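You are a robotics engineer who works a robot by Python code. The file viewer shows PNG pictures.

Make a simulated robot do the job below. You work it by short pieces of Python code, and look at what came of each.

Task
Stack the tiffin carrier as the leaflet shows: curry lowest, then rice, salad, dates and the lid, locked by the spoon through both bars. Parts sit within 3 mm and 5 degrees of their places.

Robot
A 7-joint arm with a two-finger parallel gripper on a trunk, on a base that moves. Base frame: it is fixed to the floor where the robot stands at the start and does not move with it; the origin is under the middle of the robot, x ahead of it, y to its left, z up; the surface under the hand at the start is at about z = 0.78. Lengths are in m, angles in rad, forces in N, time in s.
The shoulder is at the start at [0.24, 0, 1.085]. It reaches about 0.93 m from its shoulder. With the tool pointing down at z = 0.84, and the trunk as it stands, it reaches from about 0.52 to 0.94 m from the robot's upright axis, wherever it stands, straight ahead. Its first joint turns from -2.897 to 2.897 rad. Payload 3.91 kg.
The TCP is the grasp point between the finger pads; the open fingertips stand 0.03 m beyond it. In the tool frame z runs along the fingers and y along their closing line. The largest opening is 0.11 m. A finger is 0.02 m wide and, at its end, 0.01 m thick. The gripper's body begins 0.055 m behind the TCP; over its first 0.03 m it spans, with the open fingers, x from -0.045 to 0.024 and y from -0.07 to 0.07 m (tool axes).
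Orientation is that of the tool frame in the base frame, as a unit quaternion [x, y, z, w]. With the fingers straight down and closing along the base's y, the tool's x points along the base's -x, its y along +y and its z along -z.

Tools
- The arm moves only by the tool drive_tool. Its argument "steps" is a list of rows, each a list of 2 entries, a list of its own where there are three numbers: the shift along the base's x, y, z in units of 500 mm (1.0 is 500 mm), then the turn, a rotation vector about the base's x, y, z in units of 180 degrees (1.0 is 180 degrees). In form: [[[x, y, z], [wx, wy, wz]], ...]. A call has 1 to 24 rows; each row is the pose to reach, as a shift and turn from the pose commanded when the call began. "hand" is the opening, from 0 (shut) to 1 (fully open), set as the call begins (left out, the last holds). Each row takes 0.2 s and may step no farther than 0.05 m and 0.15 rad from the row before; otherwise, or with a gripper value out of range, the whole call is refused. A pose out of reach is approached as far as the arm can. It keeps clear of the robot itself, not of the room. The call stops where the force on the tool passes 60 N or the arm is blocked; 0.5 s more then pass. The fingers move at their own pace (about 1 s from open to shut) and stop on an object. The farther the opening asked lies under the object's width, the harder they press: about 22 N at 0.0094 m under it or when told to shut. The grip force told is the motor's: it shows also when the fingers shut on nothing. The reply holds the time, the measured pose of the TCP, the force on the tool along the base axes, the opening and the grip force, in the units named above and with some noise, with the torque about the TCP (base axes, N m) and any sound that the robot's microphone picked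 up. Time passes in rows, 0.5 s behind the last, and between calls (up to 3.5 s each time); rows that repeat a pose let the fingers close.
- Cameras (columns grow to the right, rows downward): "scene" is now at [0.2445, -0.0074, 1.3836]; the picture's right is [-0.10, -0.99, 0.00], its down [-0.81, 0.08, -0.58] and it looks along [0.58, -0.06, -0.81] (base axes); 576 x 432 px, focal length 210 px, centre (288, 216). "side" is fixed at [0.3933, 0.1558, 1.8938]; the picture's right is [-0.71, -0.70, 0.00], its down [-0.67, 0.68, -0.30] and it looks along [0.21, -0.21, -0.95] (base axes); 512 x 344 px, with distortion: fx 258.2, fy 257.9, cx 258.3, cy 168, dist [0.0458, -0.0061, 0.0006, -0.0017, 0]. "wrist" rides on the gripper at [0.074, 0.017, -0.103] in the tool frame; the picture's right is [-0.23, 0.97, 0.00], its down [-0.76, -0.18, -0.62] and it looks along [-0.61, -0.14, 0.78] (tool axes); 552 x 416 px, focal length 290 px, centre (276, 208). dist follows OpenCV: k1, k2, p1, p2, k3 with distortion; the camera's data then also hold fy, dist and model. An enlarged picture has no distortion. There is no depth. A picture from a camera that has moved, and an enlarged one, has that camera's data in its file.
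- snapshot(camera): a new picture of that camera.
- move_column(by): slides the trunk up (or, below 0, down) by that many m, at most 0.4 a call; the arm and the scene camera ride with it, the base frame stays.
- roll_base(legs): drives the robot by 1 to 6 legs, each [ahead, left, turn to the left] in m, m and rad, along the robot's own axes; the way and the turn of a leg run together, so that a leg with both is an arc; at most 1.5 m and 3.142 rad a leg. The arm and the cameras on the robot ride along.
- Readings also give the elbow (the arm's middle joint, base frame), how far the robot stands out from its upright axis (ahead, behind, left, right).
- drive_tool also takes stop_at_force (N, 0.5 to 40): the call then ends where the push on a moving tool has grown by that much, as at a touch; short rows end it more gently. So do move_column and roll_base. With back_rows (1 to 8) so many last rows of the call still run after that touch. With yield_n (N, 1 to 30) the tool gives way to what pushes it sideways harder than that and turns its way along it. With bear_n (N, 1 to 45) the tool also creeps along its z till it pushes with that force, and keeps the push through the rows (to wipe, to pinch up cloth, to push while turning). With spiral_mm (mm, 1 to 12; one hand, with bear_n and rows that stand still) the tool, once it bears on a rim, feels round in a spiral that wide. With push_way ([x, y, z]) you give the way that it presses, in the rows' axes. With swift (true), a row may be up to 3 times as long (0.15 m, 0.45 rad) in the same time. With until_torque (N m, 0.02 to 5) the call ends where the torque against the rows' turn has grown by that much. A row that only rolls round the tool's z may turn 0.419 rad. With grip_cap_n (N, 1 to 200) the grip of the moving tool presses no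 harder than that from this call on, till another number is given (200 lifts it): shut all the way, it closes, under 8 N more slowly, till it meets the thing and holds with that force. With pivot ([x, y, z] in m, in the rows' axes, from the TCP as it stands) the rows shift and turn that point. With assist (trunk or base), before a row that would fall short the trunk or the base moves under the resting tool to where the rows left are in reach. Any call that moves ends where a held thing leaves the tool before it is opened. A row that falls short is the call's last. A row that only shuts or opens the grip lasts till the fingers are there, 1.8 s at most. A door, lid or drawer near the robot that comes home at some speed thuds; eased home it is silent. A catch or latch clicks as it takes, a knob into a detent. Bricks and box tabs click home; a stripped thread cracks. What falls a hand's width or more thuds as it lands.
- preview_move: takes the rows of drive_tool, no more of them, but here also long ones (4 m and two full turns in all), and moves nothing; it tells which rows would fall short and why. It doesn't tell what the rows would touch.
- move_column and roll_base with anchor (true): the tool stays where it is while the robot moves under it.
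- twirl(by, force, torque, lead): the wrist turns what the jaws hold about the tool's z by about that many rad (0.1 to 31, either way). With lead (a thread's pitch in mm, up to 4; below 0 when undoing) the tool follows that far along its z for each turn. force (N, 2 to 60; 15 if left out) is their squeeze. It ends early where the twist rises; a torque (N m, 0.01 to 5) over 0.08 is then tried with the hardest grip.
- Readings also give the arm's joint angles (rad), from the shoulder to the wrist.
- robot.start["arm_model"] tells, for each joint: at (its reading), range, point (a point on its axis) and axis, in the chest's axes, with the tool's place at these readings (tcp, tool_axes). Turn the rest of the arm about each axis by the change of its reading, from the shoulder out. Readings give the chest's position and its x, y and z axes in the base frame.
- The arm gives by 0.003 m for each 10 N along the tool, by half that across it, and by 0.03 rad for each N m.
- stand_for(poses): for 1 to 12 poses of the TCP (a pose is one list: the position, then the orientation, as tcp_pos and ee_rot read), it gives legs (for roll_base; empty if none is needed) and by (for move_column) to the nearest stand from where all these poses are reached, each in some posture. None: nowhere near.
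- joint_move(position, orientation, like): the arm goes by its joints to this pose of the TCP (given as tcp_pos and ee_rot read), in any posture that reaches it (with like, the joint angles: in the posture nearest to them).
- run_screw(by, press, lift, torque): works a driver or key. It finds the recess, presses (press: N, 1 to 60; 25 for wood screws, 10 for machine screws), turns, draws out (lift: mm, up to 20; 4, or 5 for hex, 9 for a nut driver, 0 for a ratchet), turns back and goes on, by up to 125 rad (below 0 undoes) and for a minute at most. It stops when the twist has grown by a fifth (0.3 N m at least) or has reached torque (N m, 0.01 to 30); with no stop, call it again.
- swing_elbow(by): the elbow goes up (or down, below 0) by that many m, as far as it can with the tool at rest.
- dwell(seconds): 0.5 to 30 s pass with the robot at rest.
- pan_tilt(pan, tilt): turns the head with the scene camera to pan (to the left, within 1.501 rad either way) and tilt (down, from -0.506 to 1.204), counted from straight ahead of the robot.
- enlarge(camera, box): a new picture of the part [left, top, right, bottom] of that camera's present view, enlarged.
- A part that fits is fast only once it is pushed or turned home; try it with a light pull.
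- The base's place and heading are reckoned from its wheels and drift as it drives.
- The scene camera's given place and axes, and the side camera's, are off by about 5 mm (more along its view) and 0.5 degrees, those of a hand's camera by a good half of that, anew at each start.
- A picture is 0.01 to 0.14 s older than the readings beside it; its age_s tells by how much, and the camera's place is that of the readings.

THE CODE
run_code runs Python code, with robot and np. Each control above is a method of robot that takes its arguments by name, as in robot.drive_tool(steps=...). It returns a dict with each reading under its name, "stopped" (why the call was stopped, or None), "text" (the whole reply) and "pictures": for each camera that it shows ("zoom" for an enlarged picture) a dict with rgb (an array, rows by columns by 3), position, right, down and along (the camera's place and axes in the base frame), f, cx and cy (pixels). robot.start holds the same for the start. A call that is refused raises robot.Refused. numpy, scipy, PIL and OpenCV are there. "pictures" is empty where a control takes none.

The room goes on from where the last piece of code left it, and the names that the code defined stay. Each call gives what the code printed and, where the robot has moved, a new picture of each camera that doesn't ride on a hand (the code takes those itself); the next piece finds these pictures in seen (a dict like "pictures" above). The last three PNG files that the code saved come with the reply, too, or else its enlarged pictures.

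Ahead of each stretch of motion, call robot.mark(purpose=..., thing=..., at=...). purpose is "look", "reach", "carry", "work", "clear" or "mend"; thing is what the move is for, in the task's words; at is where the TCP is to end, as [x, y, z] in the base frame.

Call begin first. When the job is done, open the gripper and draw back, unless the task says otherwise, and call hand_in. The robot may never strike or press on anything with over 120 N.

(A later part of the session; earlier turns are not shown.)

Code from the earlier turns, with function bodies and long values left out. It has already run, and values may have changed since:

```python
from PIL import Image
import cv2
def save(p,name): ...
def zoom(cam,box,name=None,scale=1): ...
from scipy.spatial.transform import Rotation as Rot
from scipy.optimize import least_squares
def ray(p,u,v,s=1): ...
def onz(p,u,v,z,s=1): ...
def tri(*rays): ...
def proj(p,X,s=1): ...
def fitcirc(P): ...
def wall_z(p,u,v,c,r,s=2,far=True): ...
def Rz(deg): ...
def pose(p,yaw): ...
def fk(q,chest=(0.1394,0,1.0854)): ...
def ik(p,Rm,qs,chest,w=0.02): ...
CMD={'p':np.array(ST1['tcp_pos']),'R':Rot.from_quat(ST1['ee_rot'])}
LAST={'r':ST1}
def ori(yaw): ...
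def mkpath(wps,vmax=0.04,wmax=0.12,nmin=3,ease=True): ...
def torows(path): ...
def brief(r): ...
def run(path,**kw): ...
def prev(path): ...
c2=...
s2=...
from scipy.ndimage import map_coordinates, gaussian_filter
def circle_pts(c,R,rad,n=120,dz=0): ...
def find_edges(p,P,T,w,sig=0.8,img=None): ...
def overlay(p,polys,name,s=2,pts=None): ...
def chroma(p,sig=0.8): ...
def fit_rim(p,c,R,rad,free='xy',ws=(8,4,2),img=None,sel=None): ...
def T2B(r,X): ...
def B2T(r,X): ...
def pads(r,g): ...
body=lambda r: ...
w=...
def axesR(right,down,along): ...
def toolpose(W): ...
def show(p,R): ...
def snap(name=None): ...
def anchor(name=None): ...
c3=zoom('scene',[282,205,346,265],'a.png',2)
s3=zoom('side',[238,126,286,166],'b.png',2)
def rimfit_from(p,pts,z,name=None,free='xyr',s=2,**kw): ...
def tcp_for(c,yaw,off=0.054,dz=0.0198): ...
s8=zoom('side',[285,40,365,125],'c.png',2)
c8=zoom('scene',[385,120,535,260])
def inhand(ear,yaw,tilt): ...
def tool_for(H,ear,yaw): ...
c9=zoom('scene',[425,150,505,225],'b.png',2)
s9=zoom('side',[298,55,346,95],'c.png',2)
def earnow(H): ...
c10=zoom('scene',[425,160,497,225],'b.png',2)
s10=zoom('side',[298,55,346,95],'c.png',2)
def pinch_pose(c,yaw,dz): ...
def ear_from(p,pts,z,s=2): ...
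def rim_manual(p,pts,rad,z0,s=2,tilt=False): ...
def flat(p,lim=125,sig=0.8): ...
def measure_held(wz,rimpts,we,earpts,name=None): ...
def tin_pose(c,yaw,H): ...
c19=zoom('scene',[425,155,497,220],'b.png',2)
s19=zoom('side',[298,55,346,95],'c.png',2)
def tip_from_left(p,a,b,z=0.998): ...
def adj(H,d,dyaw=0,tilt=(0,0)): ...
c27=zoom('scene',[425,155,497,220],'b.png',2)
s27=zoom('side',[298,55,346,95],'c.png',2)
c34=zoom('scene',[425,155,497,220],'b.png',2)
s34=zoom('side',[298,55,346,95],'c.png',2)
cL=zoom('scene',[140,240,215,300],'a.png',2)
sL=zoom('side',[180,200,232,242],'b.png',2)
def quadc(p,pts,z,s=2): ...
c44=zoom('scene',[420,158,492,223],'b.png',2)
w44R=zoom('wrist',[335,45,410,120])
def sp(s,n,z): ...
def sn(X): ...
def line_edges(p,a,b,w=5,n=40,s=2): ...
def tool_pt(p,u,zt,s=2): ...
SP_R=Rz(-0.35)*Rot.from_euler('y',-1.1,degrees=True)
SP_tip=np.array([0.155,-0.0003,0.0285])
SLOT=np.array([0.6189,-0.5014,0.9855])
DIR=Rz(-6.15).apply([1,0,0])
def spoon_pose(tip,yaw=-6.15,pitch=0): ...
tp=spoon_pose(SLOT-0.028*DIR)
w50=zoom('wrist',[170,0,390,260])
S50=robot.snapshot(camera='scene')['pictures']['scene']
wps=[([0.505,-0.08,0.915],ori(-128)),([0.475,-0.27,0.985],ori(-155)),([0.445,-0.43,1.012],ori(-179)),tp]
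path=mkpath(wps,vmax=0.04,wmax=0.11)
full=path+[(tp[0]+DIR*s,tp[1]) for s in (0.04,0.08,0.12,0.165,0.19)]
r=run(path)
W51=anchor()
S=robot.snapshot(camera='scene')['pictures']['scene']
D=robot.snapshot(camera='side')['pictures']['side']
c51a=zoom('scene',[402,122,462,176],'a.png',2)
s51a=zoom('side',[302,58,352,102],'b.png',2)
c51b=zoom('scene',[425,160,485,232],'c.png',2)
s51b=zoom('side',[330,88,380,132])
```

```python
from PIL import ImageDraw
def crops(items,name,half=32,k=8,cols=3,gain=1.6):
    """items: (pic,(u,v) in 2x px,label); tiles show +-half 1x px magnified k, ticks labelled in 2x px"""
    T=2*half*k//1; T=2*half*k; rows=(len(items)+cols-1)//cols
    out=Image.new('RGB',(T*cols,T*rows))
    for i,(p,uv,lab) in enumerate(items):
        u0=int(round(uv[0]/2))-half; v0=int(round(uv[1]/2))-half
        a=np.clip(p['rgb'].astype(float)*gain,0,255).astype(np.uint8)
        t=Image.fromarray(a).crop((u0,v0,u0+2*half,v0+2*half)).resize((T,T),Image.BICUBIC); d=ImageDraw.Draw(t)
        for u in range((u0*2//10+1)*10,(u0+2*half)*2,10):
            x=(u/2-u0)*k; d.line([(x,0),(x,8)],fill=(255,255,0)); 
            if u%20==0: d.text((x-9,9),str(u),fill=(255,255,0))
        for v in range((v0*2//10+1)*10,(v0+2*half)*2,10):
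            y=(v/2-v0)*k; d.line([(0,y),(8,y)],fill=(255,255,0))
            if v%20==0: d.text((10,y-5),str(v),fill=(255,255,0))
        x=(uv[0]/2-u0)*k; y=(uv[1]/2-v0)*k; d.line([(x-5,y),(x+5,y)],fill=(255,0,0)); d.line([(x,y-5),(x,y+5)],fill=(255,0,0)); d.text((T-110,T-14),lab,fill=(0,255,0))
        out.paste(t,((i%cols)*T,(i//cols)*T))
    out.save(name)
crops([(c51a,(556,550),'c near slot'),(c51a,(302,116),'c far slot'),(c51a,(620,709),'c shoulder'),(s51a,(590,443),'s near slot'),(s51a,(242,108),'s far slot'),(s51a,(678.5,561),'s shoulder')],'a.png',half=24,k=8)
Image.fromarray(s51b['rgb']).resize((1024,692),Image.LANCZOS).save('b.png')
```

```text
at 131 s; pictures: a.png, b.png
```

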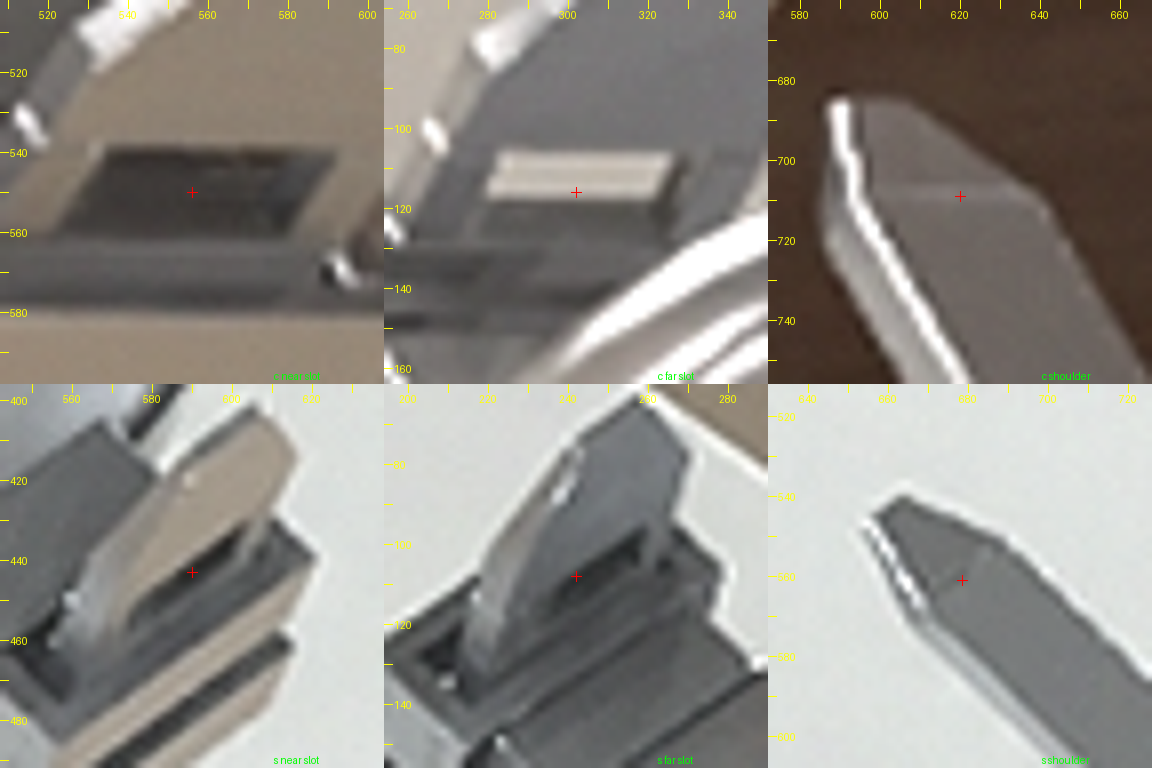

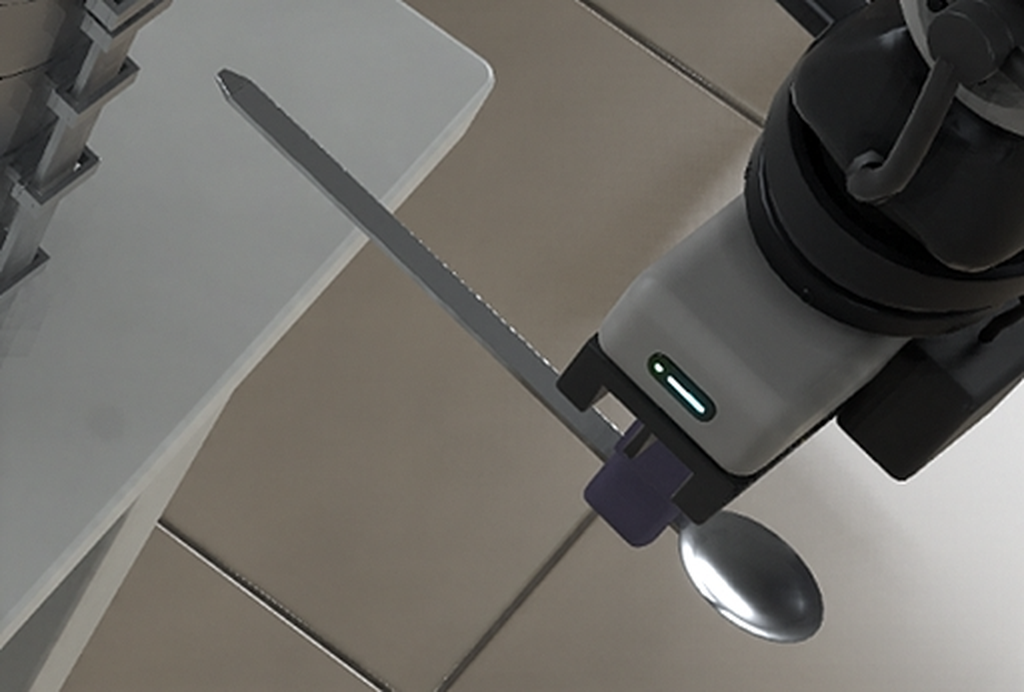

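```python
def sil(p,a,b,w=2.5,n=60,s=2,first=None):
    im=gaussian_filter(np.minimum(p['rgb'].astype(float),130),(0.6,0.6,0)); im=np.concatenate([im*0.6,im/(im.sum(2,keepdims=True)+10)*500],2)
    a=np.array(a,float)/s; b=np.array(b,float)/s; t=(b-a)/np.linalg.norm(b-a); nn=np.array([-t[1],t[0]]); L=np.linalg.norm(b-a)
    ss=np.arange(-w,w+.01,0.125); K=np.linspace(0,L,n); o=[]
    for k in K:
        pr=0
        for dk in (-1,0,1):
            xy=a+t*(k+dk)+ss[:,None]*nn; pr=pr+np.stack([map_coordinates(im[...,c],[xy[:,1]-.5,xy[:,0]-.5],order=3,mode='nearest',prefilter=False) for c in range(6)],1)
        o.append(ss[np.argmax(np.linalg.norm(np.gradient(pr,axis=0),axis=1))])
    o=np.array(o); r=least_squares(lambda c:c[0]+c[1]*K/L-o,[np.median(o),0],loss='cauchy',f_scale=0.3); c=r.x
    return (a+nn*c[0])*s,(b+nn*(c[0]+c[1]))*s,round(float(np.mean(np.abs(r.fun)<0.5)),2)
cl=sil(c51b,(318,105),(555,505)); cr=sil(c51b,(358,95),(590,480)); sl_=sil(s51b,(240,108),(570,428)); sr=sil(s51b,(258,86),(550,367))
print(cl,cr,sl_,sr)
for p,ls,nm in ((c51b,(cl,cr),'a.png'),(s51b,(sl_,sr),'b.png')):
    im=np.array(Image.fromarray(np.clip(p['rgb']*1.5,0,255).astype(np.uint8)).resize((p['rgb'].shape[1]*4,p['rgb'].shape[0]*4),Image.BICUBIC))
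    for l in ls:
        for k in np.linspace(0,1,14): q=(l[0]+(l[1]-l[0])*k)*2; cv2.circle(im,(int(q[0]),int(q[1])),2,(0,255,0),-1)
    Image.fromarray(im[80:1100,400:1300]).save(nm)
```

```text
(array([318.7464, 104.5577]), array([554.4814, 505.3072]), 0.92) (array([359.458 ,  94.1214]), array([590.8418, 479.4927]), 0.97) (array([240.7039, 107.2741]), array([571.9928, 425.9449]), 0.65) (array([257.5263,  86.4923]), array([549.8379, 367.1685]), 1.0)
at 131 s; pictures: a.png, b.png
```

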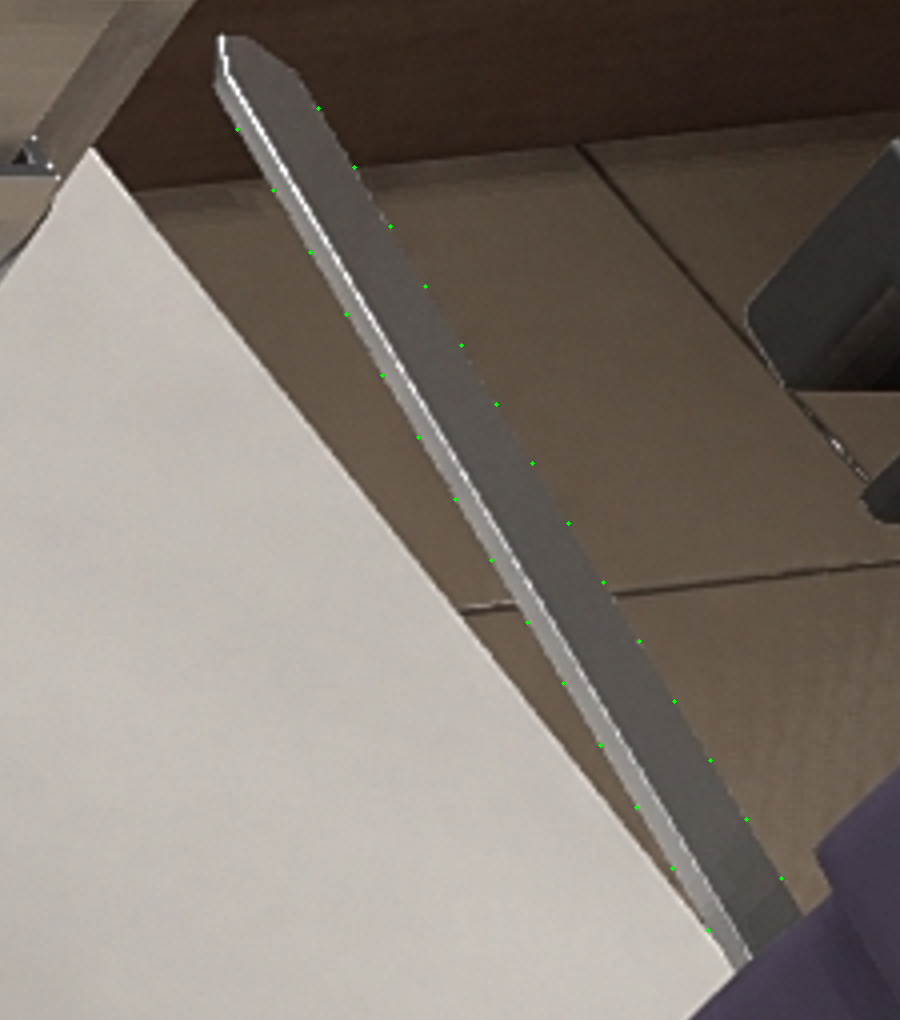

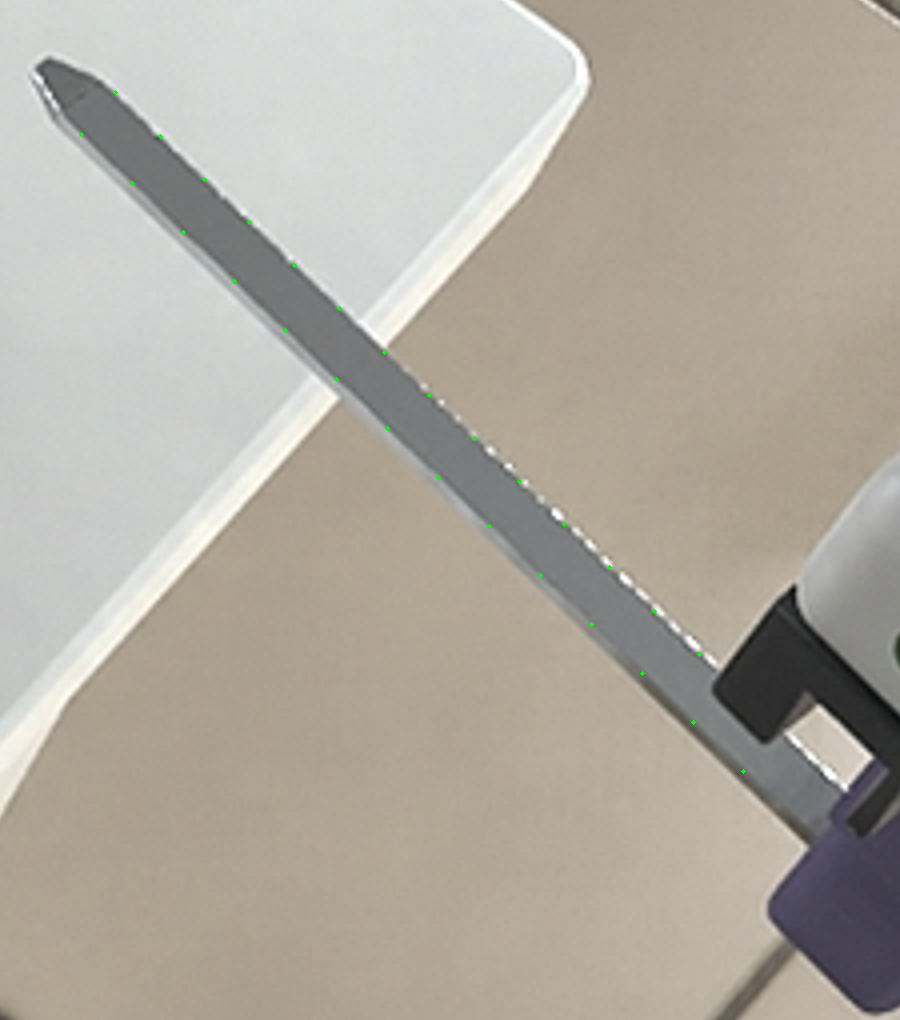

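```python
def plane(p,a,b,s=2):
    o,d1=ray(p,*a,s); _,d2=ray(p,*b,s); n=np.cross(d1,d2); n/=np.linalg.norm(n); return n,n@o
def line3(pl1,pl2,x):
    A=np.array([pl1[0],pl2[0],[1,0,0]]); return np.linalg.solve(A,[pl1[1],pl2[1],x])
def slotline(c,cn,cf,s,sn_,sf): return plane(c,cn,cf),plane(s,sn_,sf)
SL=slotline(c51a,(563.5,539),(306.5,105.5),s51a,(588,441.5),(246,103.5))
print(tri(ray(c51a,563.5,539,2),ray(s51a,588,441.5,2)),tri(ray(c51a,306.5,105.5,2),ray(s51a,246,103.5,2)))
print('shoulder',tri(ray(c51a,616.5,708,2),ray(s51a,678.5,560,2)),'tip',tri(ray(c51a,598,686,2),ray(s51a,660,543,2)))
print('bar tips',tri(ray(c51a,602,477,2),ray(s51a,610,408,2)),tri(ray(c51a,339,44,2),ray(s51a,263,69,2)))
ED=(plane(c51b,*cr[:2]),plane(s51b,*sr[:2]))
for x in (0.45,0.58,0.617,0.748):
    a=line3(*SL,x); b=line3(*ED,x); print(x,a,b,'axis - slot top',((b+[0,0.004,-0.0015]-a)*1000).round(1))
d=line3(*SL,0.75)-line3(*SL,0.6); print('slots yaw,pitch',np.degrees(np.arctan2(d[1],d[0])),np.degrees(np.arcsin(d[2]/np.linalg.norm(d))))
d=line3(*ED,0.75)-line3(*ED,0.6); print('spoon yaw,pitch',np.degrees(np.arctan2(d[1],d[0])),np.degrees(np.arcsin(d[2]/np.linalg.norm(d))))
# slot size on the bar's plane
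P0=tri(ray(c51a,306.5,105.5,2),ray(s51a,246,103.5,2))[0]
def onpl(p,u,P,n): o,d=ray(p,*u,2); return o+d*((P-o)@n)/(d@n)
print(onpl(c51a,(282,105.5),P0,DIR)-onpl(c51a,(331,105.5),P0,DIR),onpl(c51a,(282,105.5),P0,DIR)-onpl(c51a,(273,127.5),P0,DIR))
print('model tip',CMD['p']+CMD['R'].apply(SP_tip),(CMD['R']*SP_R).apply([1,0,0]))
for pts,X0,p in (([(481,428),(498,447),(502,588),(486,600)],None,w44R),):
    t=onz(w44R,578,590,1.0,2); P=t-0.00125*DIR
    print('far slot by wrist',[ (onpl(p,u,P,DIR)-t).round(4) for u in pts],'ear top', onpl(w44R,(421,308),t-0.005*DIR,DIR)-t)
```

```text
(array([ 0.619 , -0.5014,  0.9976]), [0.0066, 0.0066]) (array([ 0.7493, -0.5164,  0.9986]), [0.006, 0.006])
shoulder (array([ 0.5813, -0.4939,  0.9928]), [0.0065, 0.0065]) tip (array([ 0.5881, -0.4952,  0.9916]), [0.0064, 0.0064])
bar tips (array([ 0.6181, -0.5013,  1.0115]), [0.0053, 0.0053]) (array([ 0.7477, -0.5159,  1.0129]), [0.0051, 0.0051])
0.45 [ 0.45   -0.4376  1.0479] [ 0.45   -0.4438  1.0393] axis - slot top [  0.   -2.2 -10.1]
0.58 [ 0.58   -0.4559  1.0451] [ 0.58   -0.4582  1.0391] axis - slot top [ 0.   1.7 -7.5]
0.617 [ 0.617  -0.4611  1.0443] [ 0.617  -0.4623  1.039 ] axis - slot top [ 0.   2.9 -6.8]
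0.748 [ 0.748  -0.4795  1.0414] [ 0.748  -0.4767  1.0388] axis - slot top [ 0.   6.8 -4.1]
slots yaw,pitch -8.008423762415429 -1.2385013321909757
spoon yaw,pitch -6.305046292604865 -0.10338645190870638
[ 0.001   0.0096 -0.    ] [0.0001 0.0005 0.0048]
model tip [ 0.5889 -0.4955  0.9886] [ 0.9945 -0.105  -0.0036]
far slot by wrist [array([-0.0007,  0.0049, -0.0165]), array([-0.0007,  0.0049, -0.0124]), array([-0.0017, -0.0037, -0.0129]), array([-0.0019, -0.006 , -0.0173])] ear top [-0.0035  0.0139 -0.0136]
at 131 s; pictures: none, as the robot has not moved
```

```python
def ears(c,yaw): u=Rz(yaw).apply([0.0657,0,0]); return np.array(c)+u,np.array(c)-u
OBS=[]  # (cam,pic,uv,X)
def add(X,c=None,cu=None,s=None,su=None):
    if c is not None: OBS.append(('c',c,np.array(cu,float),np.array(X)))
    if s is not None: OBS.append(('s',s,np.array(su,float),np.array(X)))
A,B=ears([0.6866,-0.1695,0.8368],90.3); add(A,c3,(263,395),s3,(328,487)); add(B,c3,(897,340),s3,(690,143))
A,B=ears([0.622,0.3608,0.8342],93.9); add(A,c2['rice'],(128,430),s2['rice'],(305,544)); add(B,c2['rice'],(891,317),s2['rice'],(674,143))
A,B=ears([0.628,0.236,0.7915],3.1); add(A,cL,(598,101),sL,(299,177)); add(B,cL,(491,737),sL,(663,528))
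A,B=ears([0.9405,0.2354,0.819],9.2); add(A,s=s2['salad'],su=(308,200)); add(B,s=s2['salad'],su=(682,481))
A,B=ears([0.7614,0.3675,0.8148],91); add(A,s=s2['dates'],su=(305,541)); add(B,s=s2['dates'],su=(719,153))
def far_near(f,yaw): f=np.array(f); return f,f-Rz(yaw).apply([0.1314,0,0])
for f,yaw,c,cf,cn,s,sf,sn_ in [([0.7477,-0.5099,1.095],-3.95,c8,(660,74),(897,329),s8,(429,47),(637,227)),
    ([0.7495,-0.5208,1.0135],-6.4,c9,(452,120),(755,580),s9,(329,71),(727,452)),([0.7483,-0.5163,0.9951],-6.4,c10,(404,85),(737,608),s10,(312,138),(695,512)),
    ([0.748,-0.5119,1.0117],-6.7,c19,(438,93),(779,627),s19,(313,108),(700,493)),([0.7488,-0.5167,1.0105],-6.2,c27,(462,85),(813,617),s27,(324,93),(713,474)),
    ([0.7503,-0.5164,1.0111],-6.2,c34,(463,72),(812,601),s34,(321,85),(708,464))]:
    A,B=far_near(f,yaw); add(A,c,cf,s,sf); add(B,c,cn,s,sn_)
def corr(p,x,drift=None):
    R=axesR(p['right'],p['down'],p['along']); pos=np.array(p['position'])+R.apply(x[:3]); R=R*Rot.from_rotvec(x[3:6])
    if drift is not None:
        Q=Rot.from_rotvec([0,0,drift[2]]); pos=Q.apply(pos-PIV)+PIV+[drift[0],drift[1],0]; R=Q*R
    M=R.as_matrix(); q=dict(p); q.update(position=pos,right=M[:,0],down=M[:,1],along=M[:,2]); return q
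PIV=np.array([0.6,-0.5,0])
def miss(p,uv,X): o,d=ray(p,*uv,2); v=X-o; return v-d*(v@d)
CAL={}
for cam in 'cs':
    ob=[o for o in OBS if o[0]==cam]
    f=lambda x:np.r_[np.concatenate([miss(corr(p,x),uv,X) for _,p,uv,X in ob])/0.001,x[:3]/[0.005,0.005,0.015],x[3:]/0.009]
    rr=least_squares(f,np.zeros(6),x_scale=0.001); CAL[cam]=rr.x; print(cam,(rr.x[:3]*1000).round(1),np.degrees(rr.x[3:]).round(2)); print(np.linalg.norm(rr.fun[:-6].reshape(-1,3),axis=1).round(1))
C=lambda p,drift=None:corr(p,CAL['c'],drift); Sd=lambda p:corr(p,CAL['s'])
print('near tip',tri(ray(C(c44),836,606,2),ray(Sd(s51a),610,408,2)),'far tip',tri(ray(C(c44),498,79,2),ray(Sd(s51a),263,69,2)))
print('near slot top',tri(ray(C(c44),786,659,2),ray(Sd(s51a),588,441.5,2)),'far',tri(ray(C(c44),457,133,2),ray(Sd(s51a),246,103.5,2)))
print('now tips',tri(ray(C(c51a),602,477,2),ray(Sd(s51a),610,408,2)),tri(ray(C(c51a),339,44,2),ray(Sd(s51a),263,69,2)))
print('now slots',tri(ray(C(c51a),563.5,539,2),ray(Sd(s51a),588,441.5,2)),tri(ray(C(c51a),306.5,105.5,2),ray(Sd(s51a),246,103.5,2)))
print('shoulder',tri(ray(C(c51a),616.5,708,2),ray(Sd(s51a),678.5,560,2)))
Image.fromarray(W51['rgb']).resize((1104,832),Image.LANCZOS).save('a.png')
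```

```text
c [ 0.4  3.6 16.9] [-0.18  0.03 -0.02]
[0.2 0.7 0.2 0.5 0.4 0.9 0.4 0.3 0.6 0.8 0.5 1.3 1.5 1.7 0.6 0.3 1.  0.6]
s [ 2.8 -0.4  2.4] [-0.17  0.05  0.1 ]
[2.  2.  0.1 1.2 0.6 1.  2.2 1.  1.  0.4 1.2 1.2 1.8 0.7 1.1 0.5 0.4 2.1 0.7 1.3 1.4 0.6]
near tip (array([ 0.6168, -0.4996,  1.0028]), [0.0008, 0.0008]) far tip (array([ 0.7469, -0.5158,  1.0021]), [0.0008, 0.0008])
near slot top (array([ 0.6169, -0.4992,  0.9892]), [0.0007, 0.0007]) far (array([ 0.7484, -0.5166,  0.9873]), [0.0002, 0.0002])
now tips (array([ 0.6167, -0.5016,  1.0011]), [0.0001, 0.0001]) (array([ 0.7472, -0.5177,  1.0006]), [0.0, 0.0])
now slots (array([ 0.6174, -0.5015,  0.9874]), [0.0014, 0.0014]) (array([ 0.7487, -0.518 ,  0.9865]), [0.0009, 0.0009])
shoulder (array([ 0.5795, -0.4934,  0.9834]), [0.0013, 0.0013])
at 131 s; pictures: a.png
```

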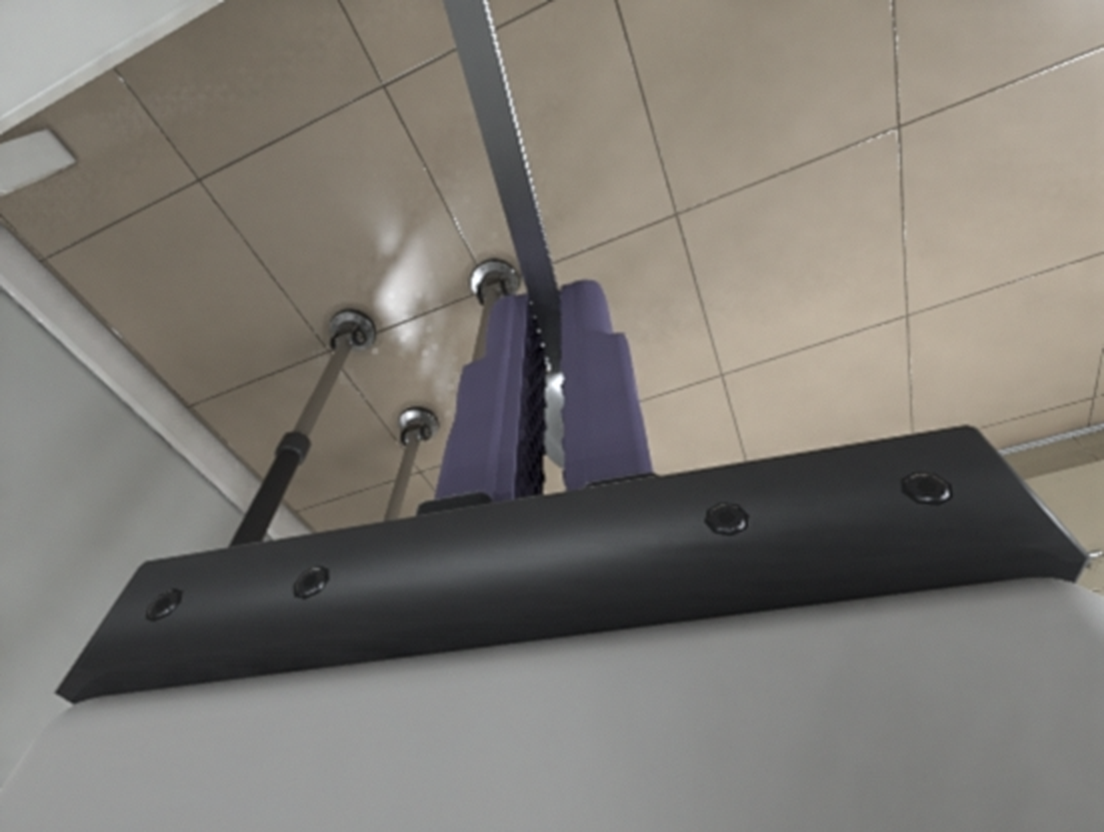

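```python
import inspect
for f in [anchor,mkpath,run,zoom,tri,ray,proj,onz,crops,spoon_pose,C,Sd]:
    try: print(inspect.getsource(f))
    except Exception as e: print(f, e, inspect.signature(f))
print(CMD['p'], SP_tip, SLOT, DIR)
a=zoom('scene',[395,115,495,235],'c52a',2)
b=zoom('side',[298,54,384,138],'s52a',2)
w=robot.snapshot(camera='wrist')['pictures']['wrist']
from PIL import Image
Image.fromarray(w['rgb']).resize((1104,832),Image.LANCZOS).save('w52.png')
```

```text
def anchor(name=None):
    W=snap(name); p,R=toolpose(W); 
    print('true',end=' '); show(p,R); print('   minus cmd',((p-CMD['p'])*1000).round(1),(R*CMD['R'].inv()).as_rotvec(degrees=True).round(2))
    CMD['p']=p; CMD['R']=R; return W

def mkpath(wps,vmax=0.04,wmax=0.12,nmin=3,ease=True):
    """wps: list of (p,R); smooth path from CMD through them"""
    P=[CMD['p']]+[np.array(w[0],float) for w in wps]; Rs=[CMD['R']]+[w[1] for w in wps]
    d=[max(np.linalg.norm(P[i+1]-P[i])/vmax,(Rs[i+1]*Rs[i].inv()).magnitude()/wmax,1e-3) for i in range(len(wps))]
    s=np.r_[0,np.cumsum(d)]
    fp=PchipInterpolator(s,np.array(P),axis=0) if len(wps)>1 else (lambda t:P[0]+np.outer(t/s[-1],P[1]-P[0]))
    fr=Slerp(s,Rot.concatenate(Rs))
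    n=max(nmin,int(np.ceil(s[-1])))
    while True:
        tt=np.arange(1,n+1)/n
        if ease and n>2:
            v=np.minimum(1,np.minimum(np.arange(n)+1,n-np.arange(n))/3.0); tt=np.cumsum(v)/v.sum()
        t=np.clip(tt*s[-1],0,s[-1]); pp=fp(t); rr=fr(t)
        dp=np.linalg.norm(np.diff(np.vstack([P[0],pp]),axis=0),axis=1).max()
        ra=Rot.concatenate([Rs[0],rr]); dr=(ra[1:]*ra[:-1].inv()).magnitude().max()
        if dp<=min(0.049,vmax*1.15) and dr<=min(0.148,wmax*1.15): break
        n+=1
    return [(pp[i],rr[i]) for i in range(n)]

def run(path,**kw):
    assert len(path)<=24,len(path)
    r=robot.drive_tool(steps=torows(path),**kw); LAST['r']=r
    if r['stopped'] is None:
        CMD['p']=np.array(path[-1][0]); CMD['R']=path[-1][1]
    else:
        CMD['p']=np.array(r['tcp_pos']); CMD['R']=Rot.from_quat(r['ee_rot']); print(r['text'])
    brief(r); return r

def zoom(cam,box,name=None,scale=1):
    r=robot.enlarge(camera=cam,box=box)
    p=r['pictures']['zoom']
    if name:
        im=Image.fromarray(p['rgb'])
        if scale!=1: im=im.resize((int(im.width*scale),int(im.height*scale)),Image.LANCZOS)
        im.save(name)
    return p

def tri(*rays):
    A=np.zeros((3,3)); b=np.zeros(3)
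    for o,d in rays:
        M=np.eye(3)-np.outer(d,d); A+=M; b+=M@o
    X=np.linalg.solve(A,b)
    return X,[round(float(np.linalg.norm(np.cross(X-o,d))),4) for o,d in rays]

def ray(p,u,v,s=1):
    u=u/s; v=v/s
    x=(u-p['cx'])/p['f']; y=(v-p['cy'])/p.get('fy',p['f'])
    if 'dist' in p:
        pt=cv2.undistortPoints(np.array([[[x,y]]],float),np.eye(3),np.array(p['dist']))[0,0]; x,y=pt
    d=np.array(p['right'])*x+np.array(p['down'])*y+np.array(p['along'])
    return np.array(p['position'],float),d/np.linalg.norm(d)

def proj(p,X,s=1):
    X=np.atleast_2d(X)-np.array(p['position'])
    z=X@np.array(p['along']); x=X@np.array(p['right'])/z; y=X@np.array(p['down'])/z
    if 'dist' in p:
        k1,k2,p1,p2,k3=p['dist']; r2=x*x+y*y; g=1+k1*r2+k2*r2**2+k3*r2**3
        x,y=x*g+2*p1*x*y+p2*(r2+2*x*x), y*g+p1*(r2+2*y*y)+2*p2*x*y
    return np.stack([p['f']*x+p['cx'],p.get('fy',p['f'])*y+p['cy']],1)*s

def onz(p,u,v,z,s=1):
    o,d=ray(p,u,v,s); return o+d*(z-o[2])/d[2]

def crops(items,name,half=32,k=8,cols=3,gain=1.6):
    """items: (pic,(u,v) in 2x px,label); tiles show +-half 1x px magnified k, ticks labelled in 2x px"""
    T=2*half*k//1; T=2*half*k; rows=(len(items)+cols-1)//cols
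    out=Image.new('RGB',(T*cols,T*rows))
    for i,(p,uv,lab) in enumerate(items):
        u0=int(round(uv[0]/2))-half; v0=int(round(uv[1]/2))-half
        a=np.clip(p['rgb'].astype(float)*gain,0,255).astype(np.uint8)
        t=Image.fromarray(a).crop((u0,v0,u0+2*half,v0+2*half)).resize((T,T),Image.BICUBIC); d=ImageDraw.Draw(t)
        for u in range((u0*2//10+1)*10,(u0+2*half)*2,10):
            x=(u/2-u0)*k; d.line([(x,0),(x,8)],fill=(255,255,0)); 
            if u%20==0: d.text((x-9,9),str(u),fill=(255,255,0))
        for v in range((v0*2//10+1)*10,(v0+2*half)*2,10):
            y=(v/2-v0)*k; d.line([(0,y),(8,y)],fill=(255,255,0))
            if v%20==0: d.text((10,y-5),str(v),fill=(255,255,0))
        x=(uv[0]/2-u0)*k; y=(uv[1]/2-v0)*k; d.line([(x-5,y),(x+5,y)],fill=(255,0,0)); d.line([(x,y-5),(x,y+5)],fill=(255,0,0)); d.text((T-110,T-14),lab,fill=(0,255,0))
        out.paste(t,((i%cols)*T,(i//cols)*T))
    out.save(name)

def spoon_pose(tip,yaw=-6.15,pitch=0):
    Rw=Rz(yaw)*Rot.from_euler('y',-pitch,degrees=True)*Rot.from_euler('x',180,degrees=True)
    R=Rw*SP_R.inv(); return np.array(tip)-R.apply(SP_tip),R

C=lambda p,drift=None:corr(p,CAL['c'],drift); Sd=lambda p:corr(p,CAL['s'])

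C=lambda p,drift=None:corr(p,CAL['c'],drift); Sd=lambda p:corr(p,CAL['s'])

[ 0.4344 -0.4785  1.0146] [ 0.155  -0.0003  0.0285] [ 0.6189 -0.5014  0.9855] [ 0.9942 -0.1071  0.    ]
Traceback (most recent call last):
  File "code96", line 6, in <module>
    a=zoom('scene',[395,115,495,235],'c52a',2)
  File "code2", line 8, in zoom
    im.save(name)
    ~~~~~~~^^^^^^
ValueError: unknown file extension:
at 131 s; pictures: 378_zoom.png
```

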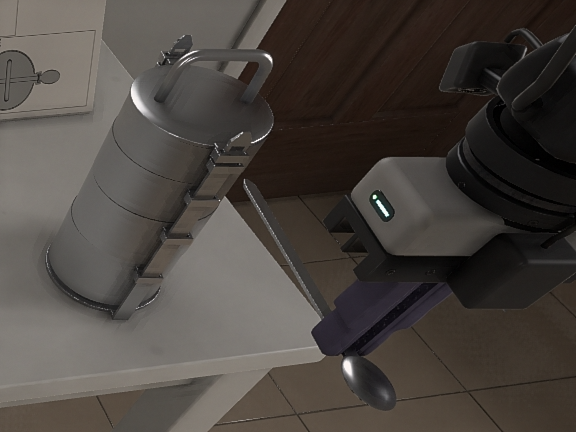

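```python
c52=zoom('scene',[425,160,485,232],'c52.png',2)
s52=zoom('side',[330,88,384,132],'s52.png',2)
w52=snap(None)
Image.fromarray(w52['rgb']).resize((1104,832),Image.LANCZOS).save('w52.png')
print(toolpose(w52)[0], toolpose(w52)[1].as_euler('zyx',degrees=True))
print(CAL)
```

```text
[ 0.4344 -0.4785  1.0146] [  6.377    0.8833 179.8383]
{'c': array([ 0.0004,  0.0036,  0.0169, -0.0032,  0.0006, -0.0004]), 's': array([ 0.0028, -0.0004,  0.0024, -0.003 ,  0.0008,  0.0018])}
at 131 s; pictures: c52.png, s52.png, w52.png
```

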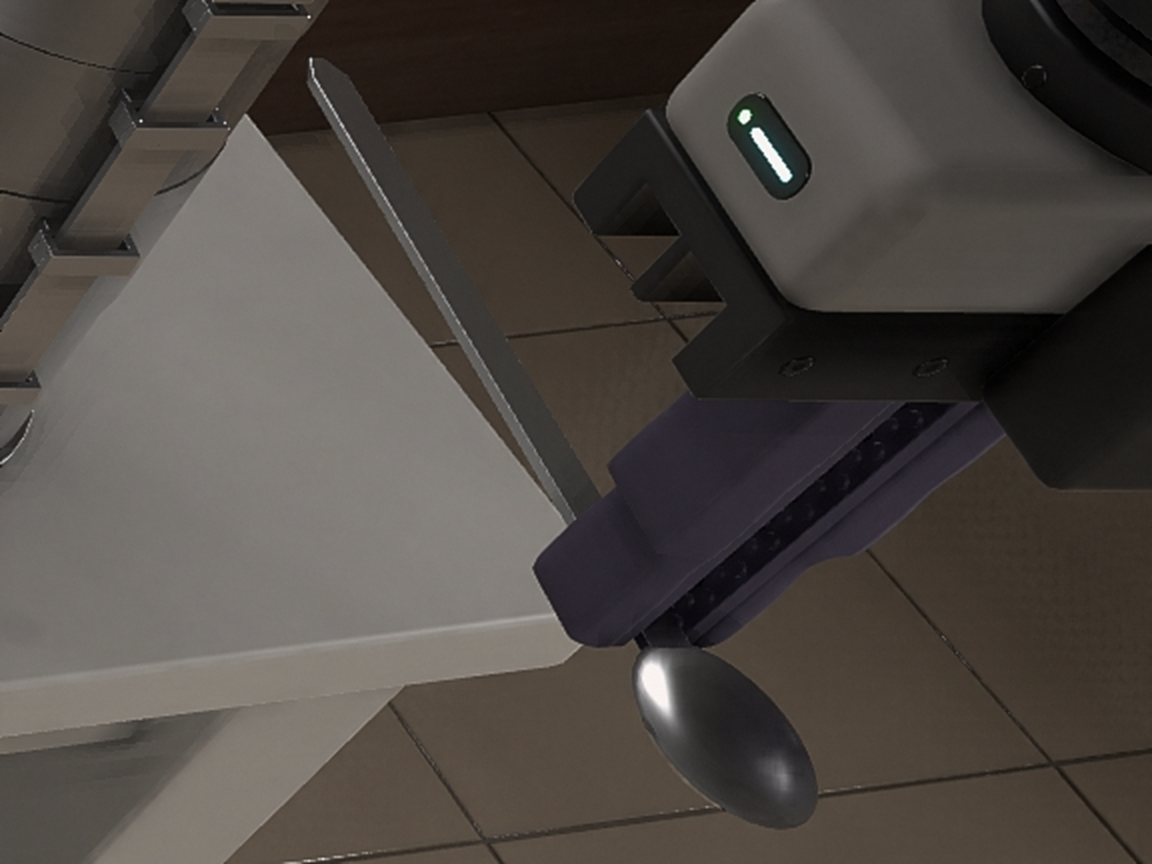

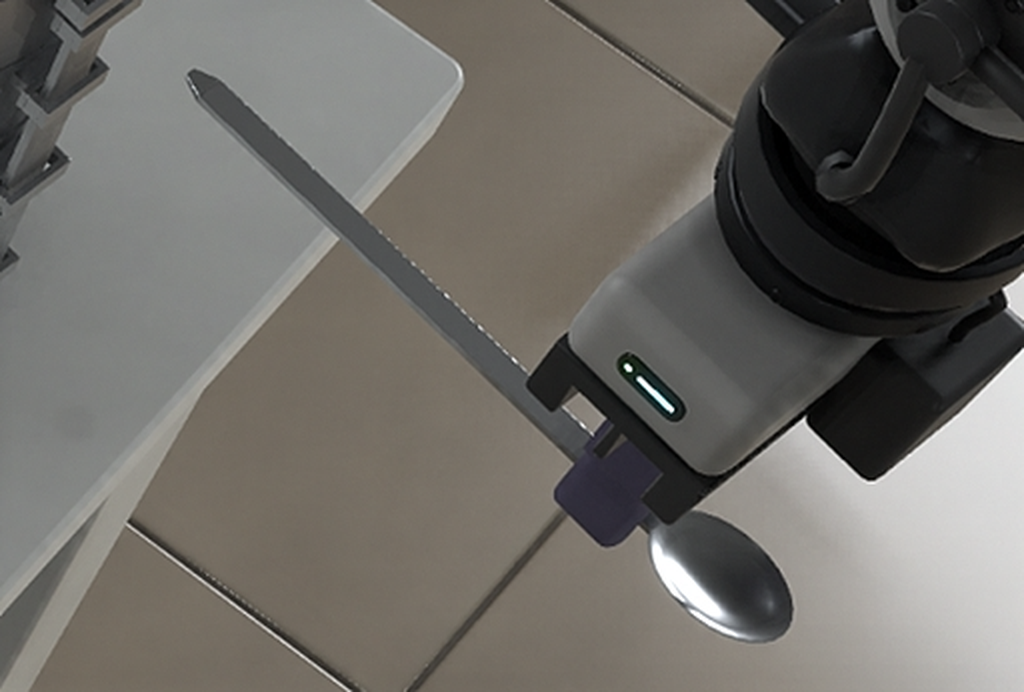

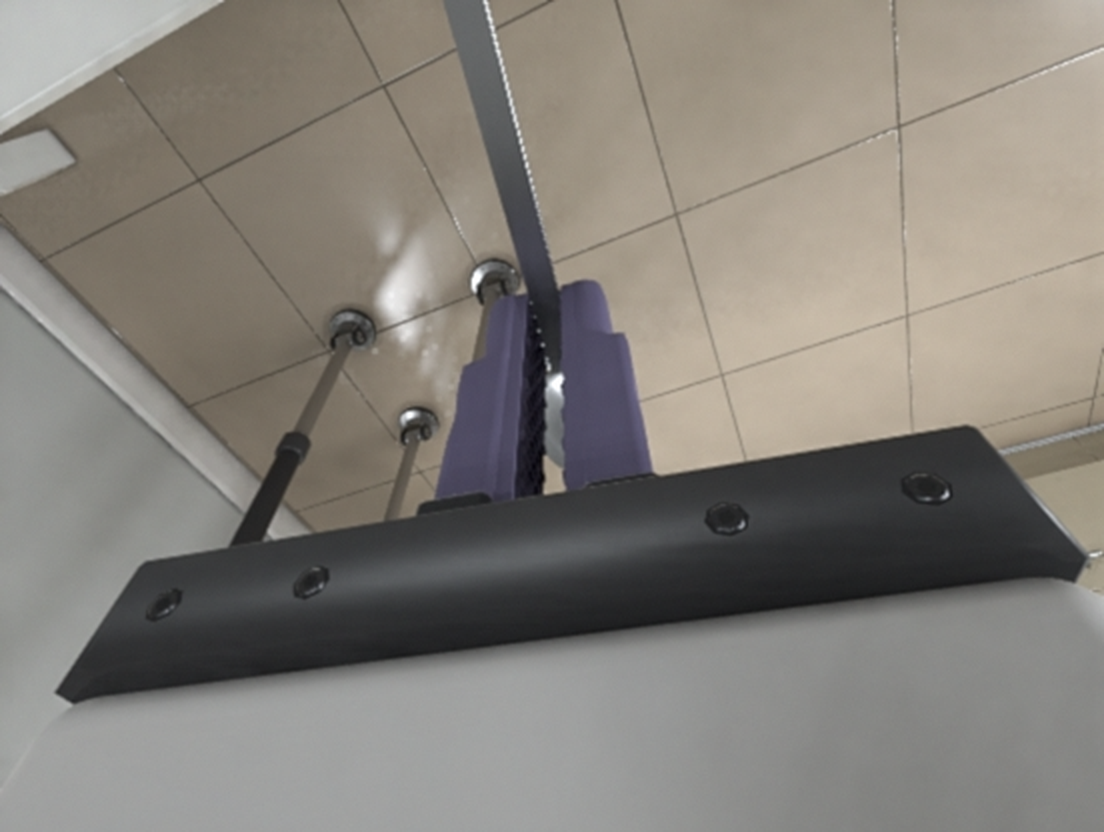

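```python
p0,R0=toolpose(w52)
def totool(X): return R0.inv().apply(np.array(X)-p0)
def onplane_tool(pic,u,v,y,s=2):
    o,d=ray(pic,u,v,s); o=totool(o); d=R0.inv().apply(d); return o+d*(y-o[1])/d[1]
cc=C(c52); ss=Sd(s52)
# silhouette edges
cR=sil(c52,(356,93),(596,487)); cL=sil(c52,(318,100),(570,515))
sR=sil(s52,(228,90),(520,366)); sL=sil(s52,(208,108),(560,445))
print(cR,cL,sR,sL,sep='\n')
for nm,pic,e,y,dz in [('cR',cc,cR,0.004,+.0015),('cL',cc,cL,-0.004,-.0015),('sR',ss,sR,0.004,.0015),('sL',ss,sL,-0.004,-.0015)]:
    A=onplane_tool(pic,*e[0],y); B=onplane_tool(pic,*e[1],y)
    sl=(A[2]-B[2])/(A[0]-B[0]); print(nm,A.round(4),B.round(4),'pitch down',np.degrees(np.arctan(sl)).round(2),'axis z at x=0',round(B[2]-sl*B[0]+dz,4),'at .155',round(B[2]+sl*(.155-B[0])+dz,4))
g=0.0068/2
def box(x0,x1,y0,y1,z): return p0+R0.apply(np.array([[x0,y0,z],[x1,y0,z],[x1,y1,z],[x0,y1,z]]))
polys=[box(-.01,.01,-g-.01,-g,.03),box(-.01,.01,g,g+.01,.03),box(-.011,.147,-.004,.004,.024)]
overlay(cc,polys,'o1.png'); overlay(ss,polys,'o2.png')
X,res=tri(ray(cc,725,737,2),ray(ss,721,576,2)); print('bowl centre',X.round(4),totool(X).round(4),res)
X,res=tri(ray(cc,316,59,2),ray(ss,193,72,2)); print('tip',X.round(4),totool(X).round(4),res)
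```

```text
(array([358.0835,  91.7309]), array([595.3803, 487.3775]), 0.97)
(array([316.2181, 101.082 ]), array([563.8062, 518.7611]), 0.58)
(array([229.315 ,  88.6088]), array([519.2048, 366.8413]), 1.0)
(array([209.5736, 106.3564]), array([560.559 , 444.4161]), 0.65)
cR [0.1398 0.004  0.0331] [0.0257 0.004  0.0306] pitch down 1.23 axis z at x=0 0.0316 at .155 0.0349
cL [ 0.1394 -0.004   0.0355] [ 0.0191 -0.004   0.0322] pitch down 1.58 axis z at x=0 0.0302 at .155 0.0344
sR [0.1436 0.004  0.0376] [0.04   0.004  0.0356] pitch down 1.1 axis z at x=0 0.0363 at .155 0.0393
sL [ 0.1429 -0.004   0.037 ] [ 0.018  -0.004   0.0346] pitch down 1.08 axis z at x=0 0.0328 at .155 0.0357
bowl centre [ 0.402  -0.4738  0.9847] [-0.0332 -0.001   0.0294] [0.0012, 0.0012]
tip [ 0.5861 -0.4947  0.9823] [ 0.152  -0.0008  0.0347] [0.0009, 0.0009]
at 131 s; pictures: o1.png, o2.png
```

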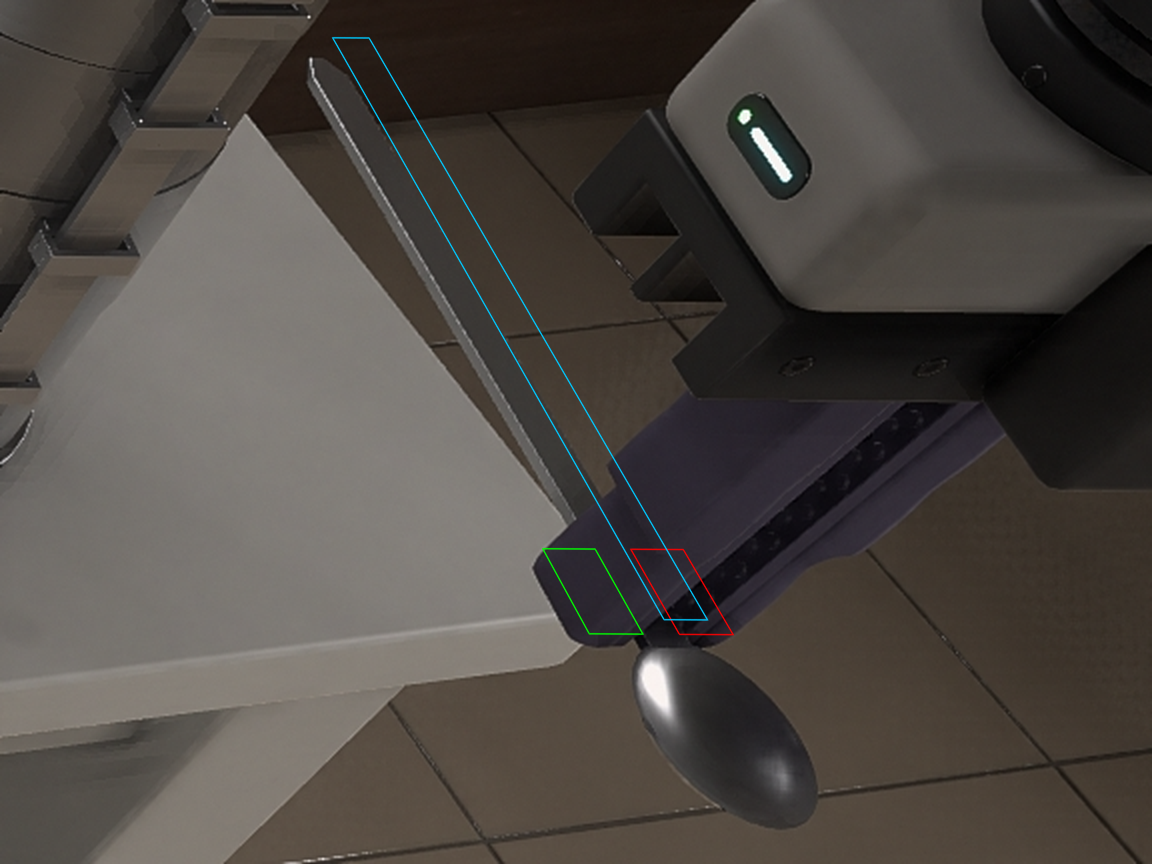

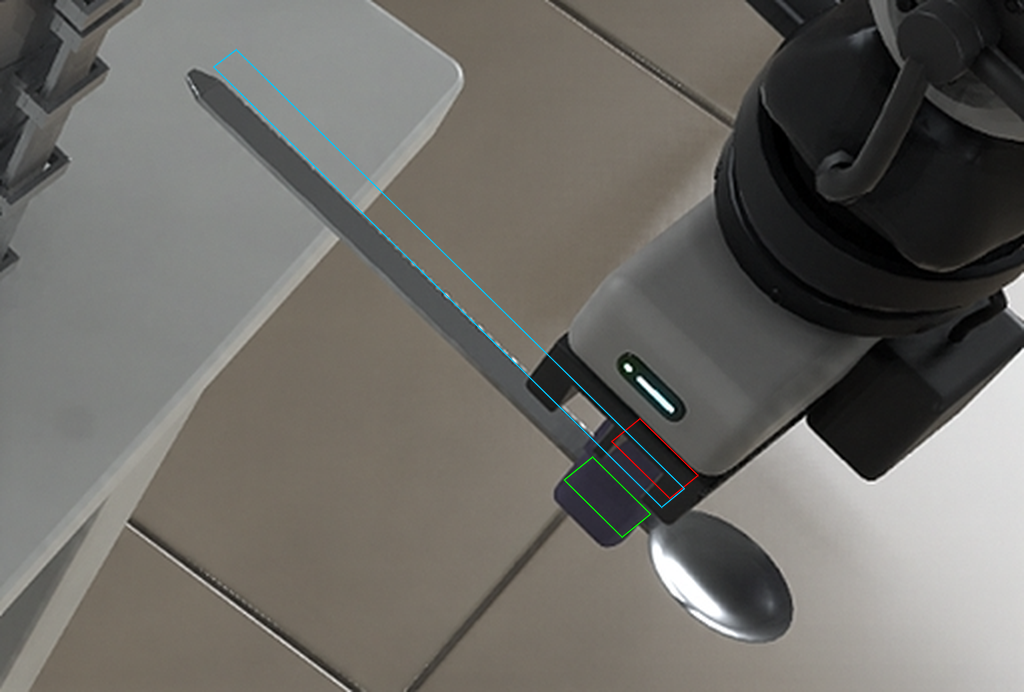

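```python
DIR=np.array([np.cos(np.radians(-6.7)),np.sin(np.radians(-6.7)),0]); LEFT=np.array([-DIR[1],DIR[0],0]); UP=np.array([0,0,1.])
TIPT=np.array([0.153,-0.0003,0.034])
def tipmove(d,dyaw=0,dpitch=0,piv=None):
    piv=TIPT if piv is None else piv
    t=CMD['p']+CMD['R'].apply(piv)+np.array(d)
    R=Rz(dyaw)*Rot.from_rotvec(-LEFT*np.radians(dpitch))*CMD['R']
    return t-R.apply(piv),R
p1,R1=tipmove([0.0225,-0.0057,0.003],-0.5,0.25)
robot.mark(purpose='carry',thing='spoon',at=[float(v) for v in p1])
r=run(mkpath([(p1,R1)],vmax=0.008,nmin=4),stop_at_force=4)
w=snap('w53.png'); pt,Rt=toolpose(w); show(pt,Rt); print(((pt-CMD['p'])*1000).round(1),(Rt*CMD['R'].inv()).as_rotvec(degrees=True).round(2), 'tip',(pt+Rt.apply(TIPT)).round(4))
c53=zoom('scene',[418,146,450,170],'c53.png',2)
s53=zoom('side',[320,78,350,98],'s53.png',2)
```

```text
t 132.1 stop None tcp [0.4594, -0.4867, 1.0139] zyx [-0.39 -0.59 -0.15] F [-0.3, -0.8, -0.9] T [0.0, 0.01, -0.03] gap 0.0068 grip 22.2
   q [1.869, 1.857, -1.473, 1.677, -1.278, 1.609, -0.052] elbow [0.1075, -0.3894, 1.1867] chest [0.0751, -0.0509, 1.0813] {"joints allow a turn about the tool's z of": [1.047, -2.967]}
[ 0.4593 -0.4855  1.0149] [-0.57 -0.4  -0.04]
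[ 2.5 -2.6 -2. ] [-0.01 -0.15 -0.07] tip [ 0.612  -0.5038  0.9844]
at 132 s; pictures: scene, side, w53.png, c53.png, s53.png
```

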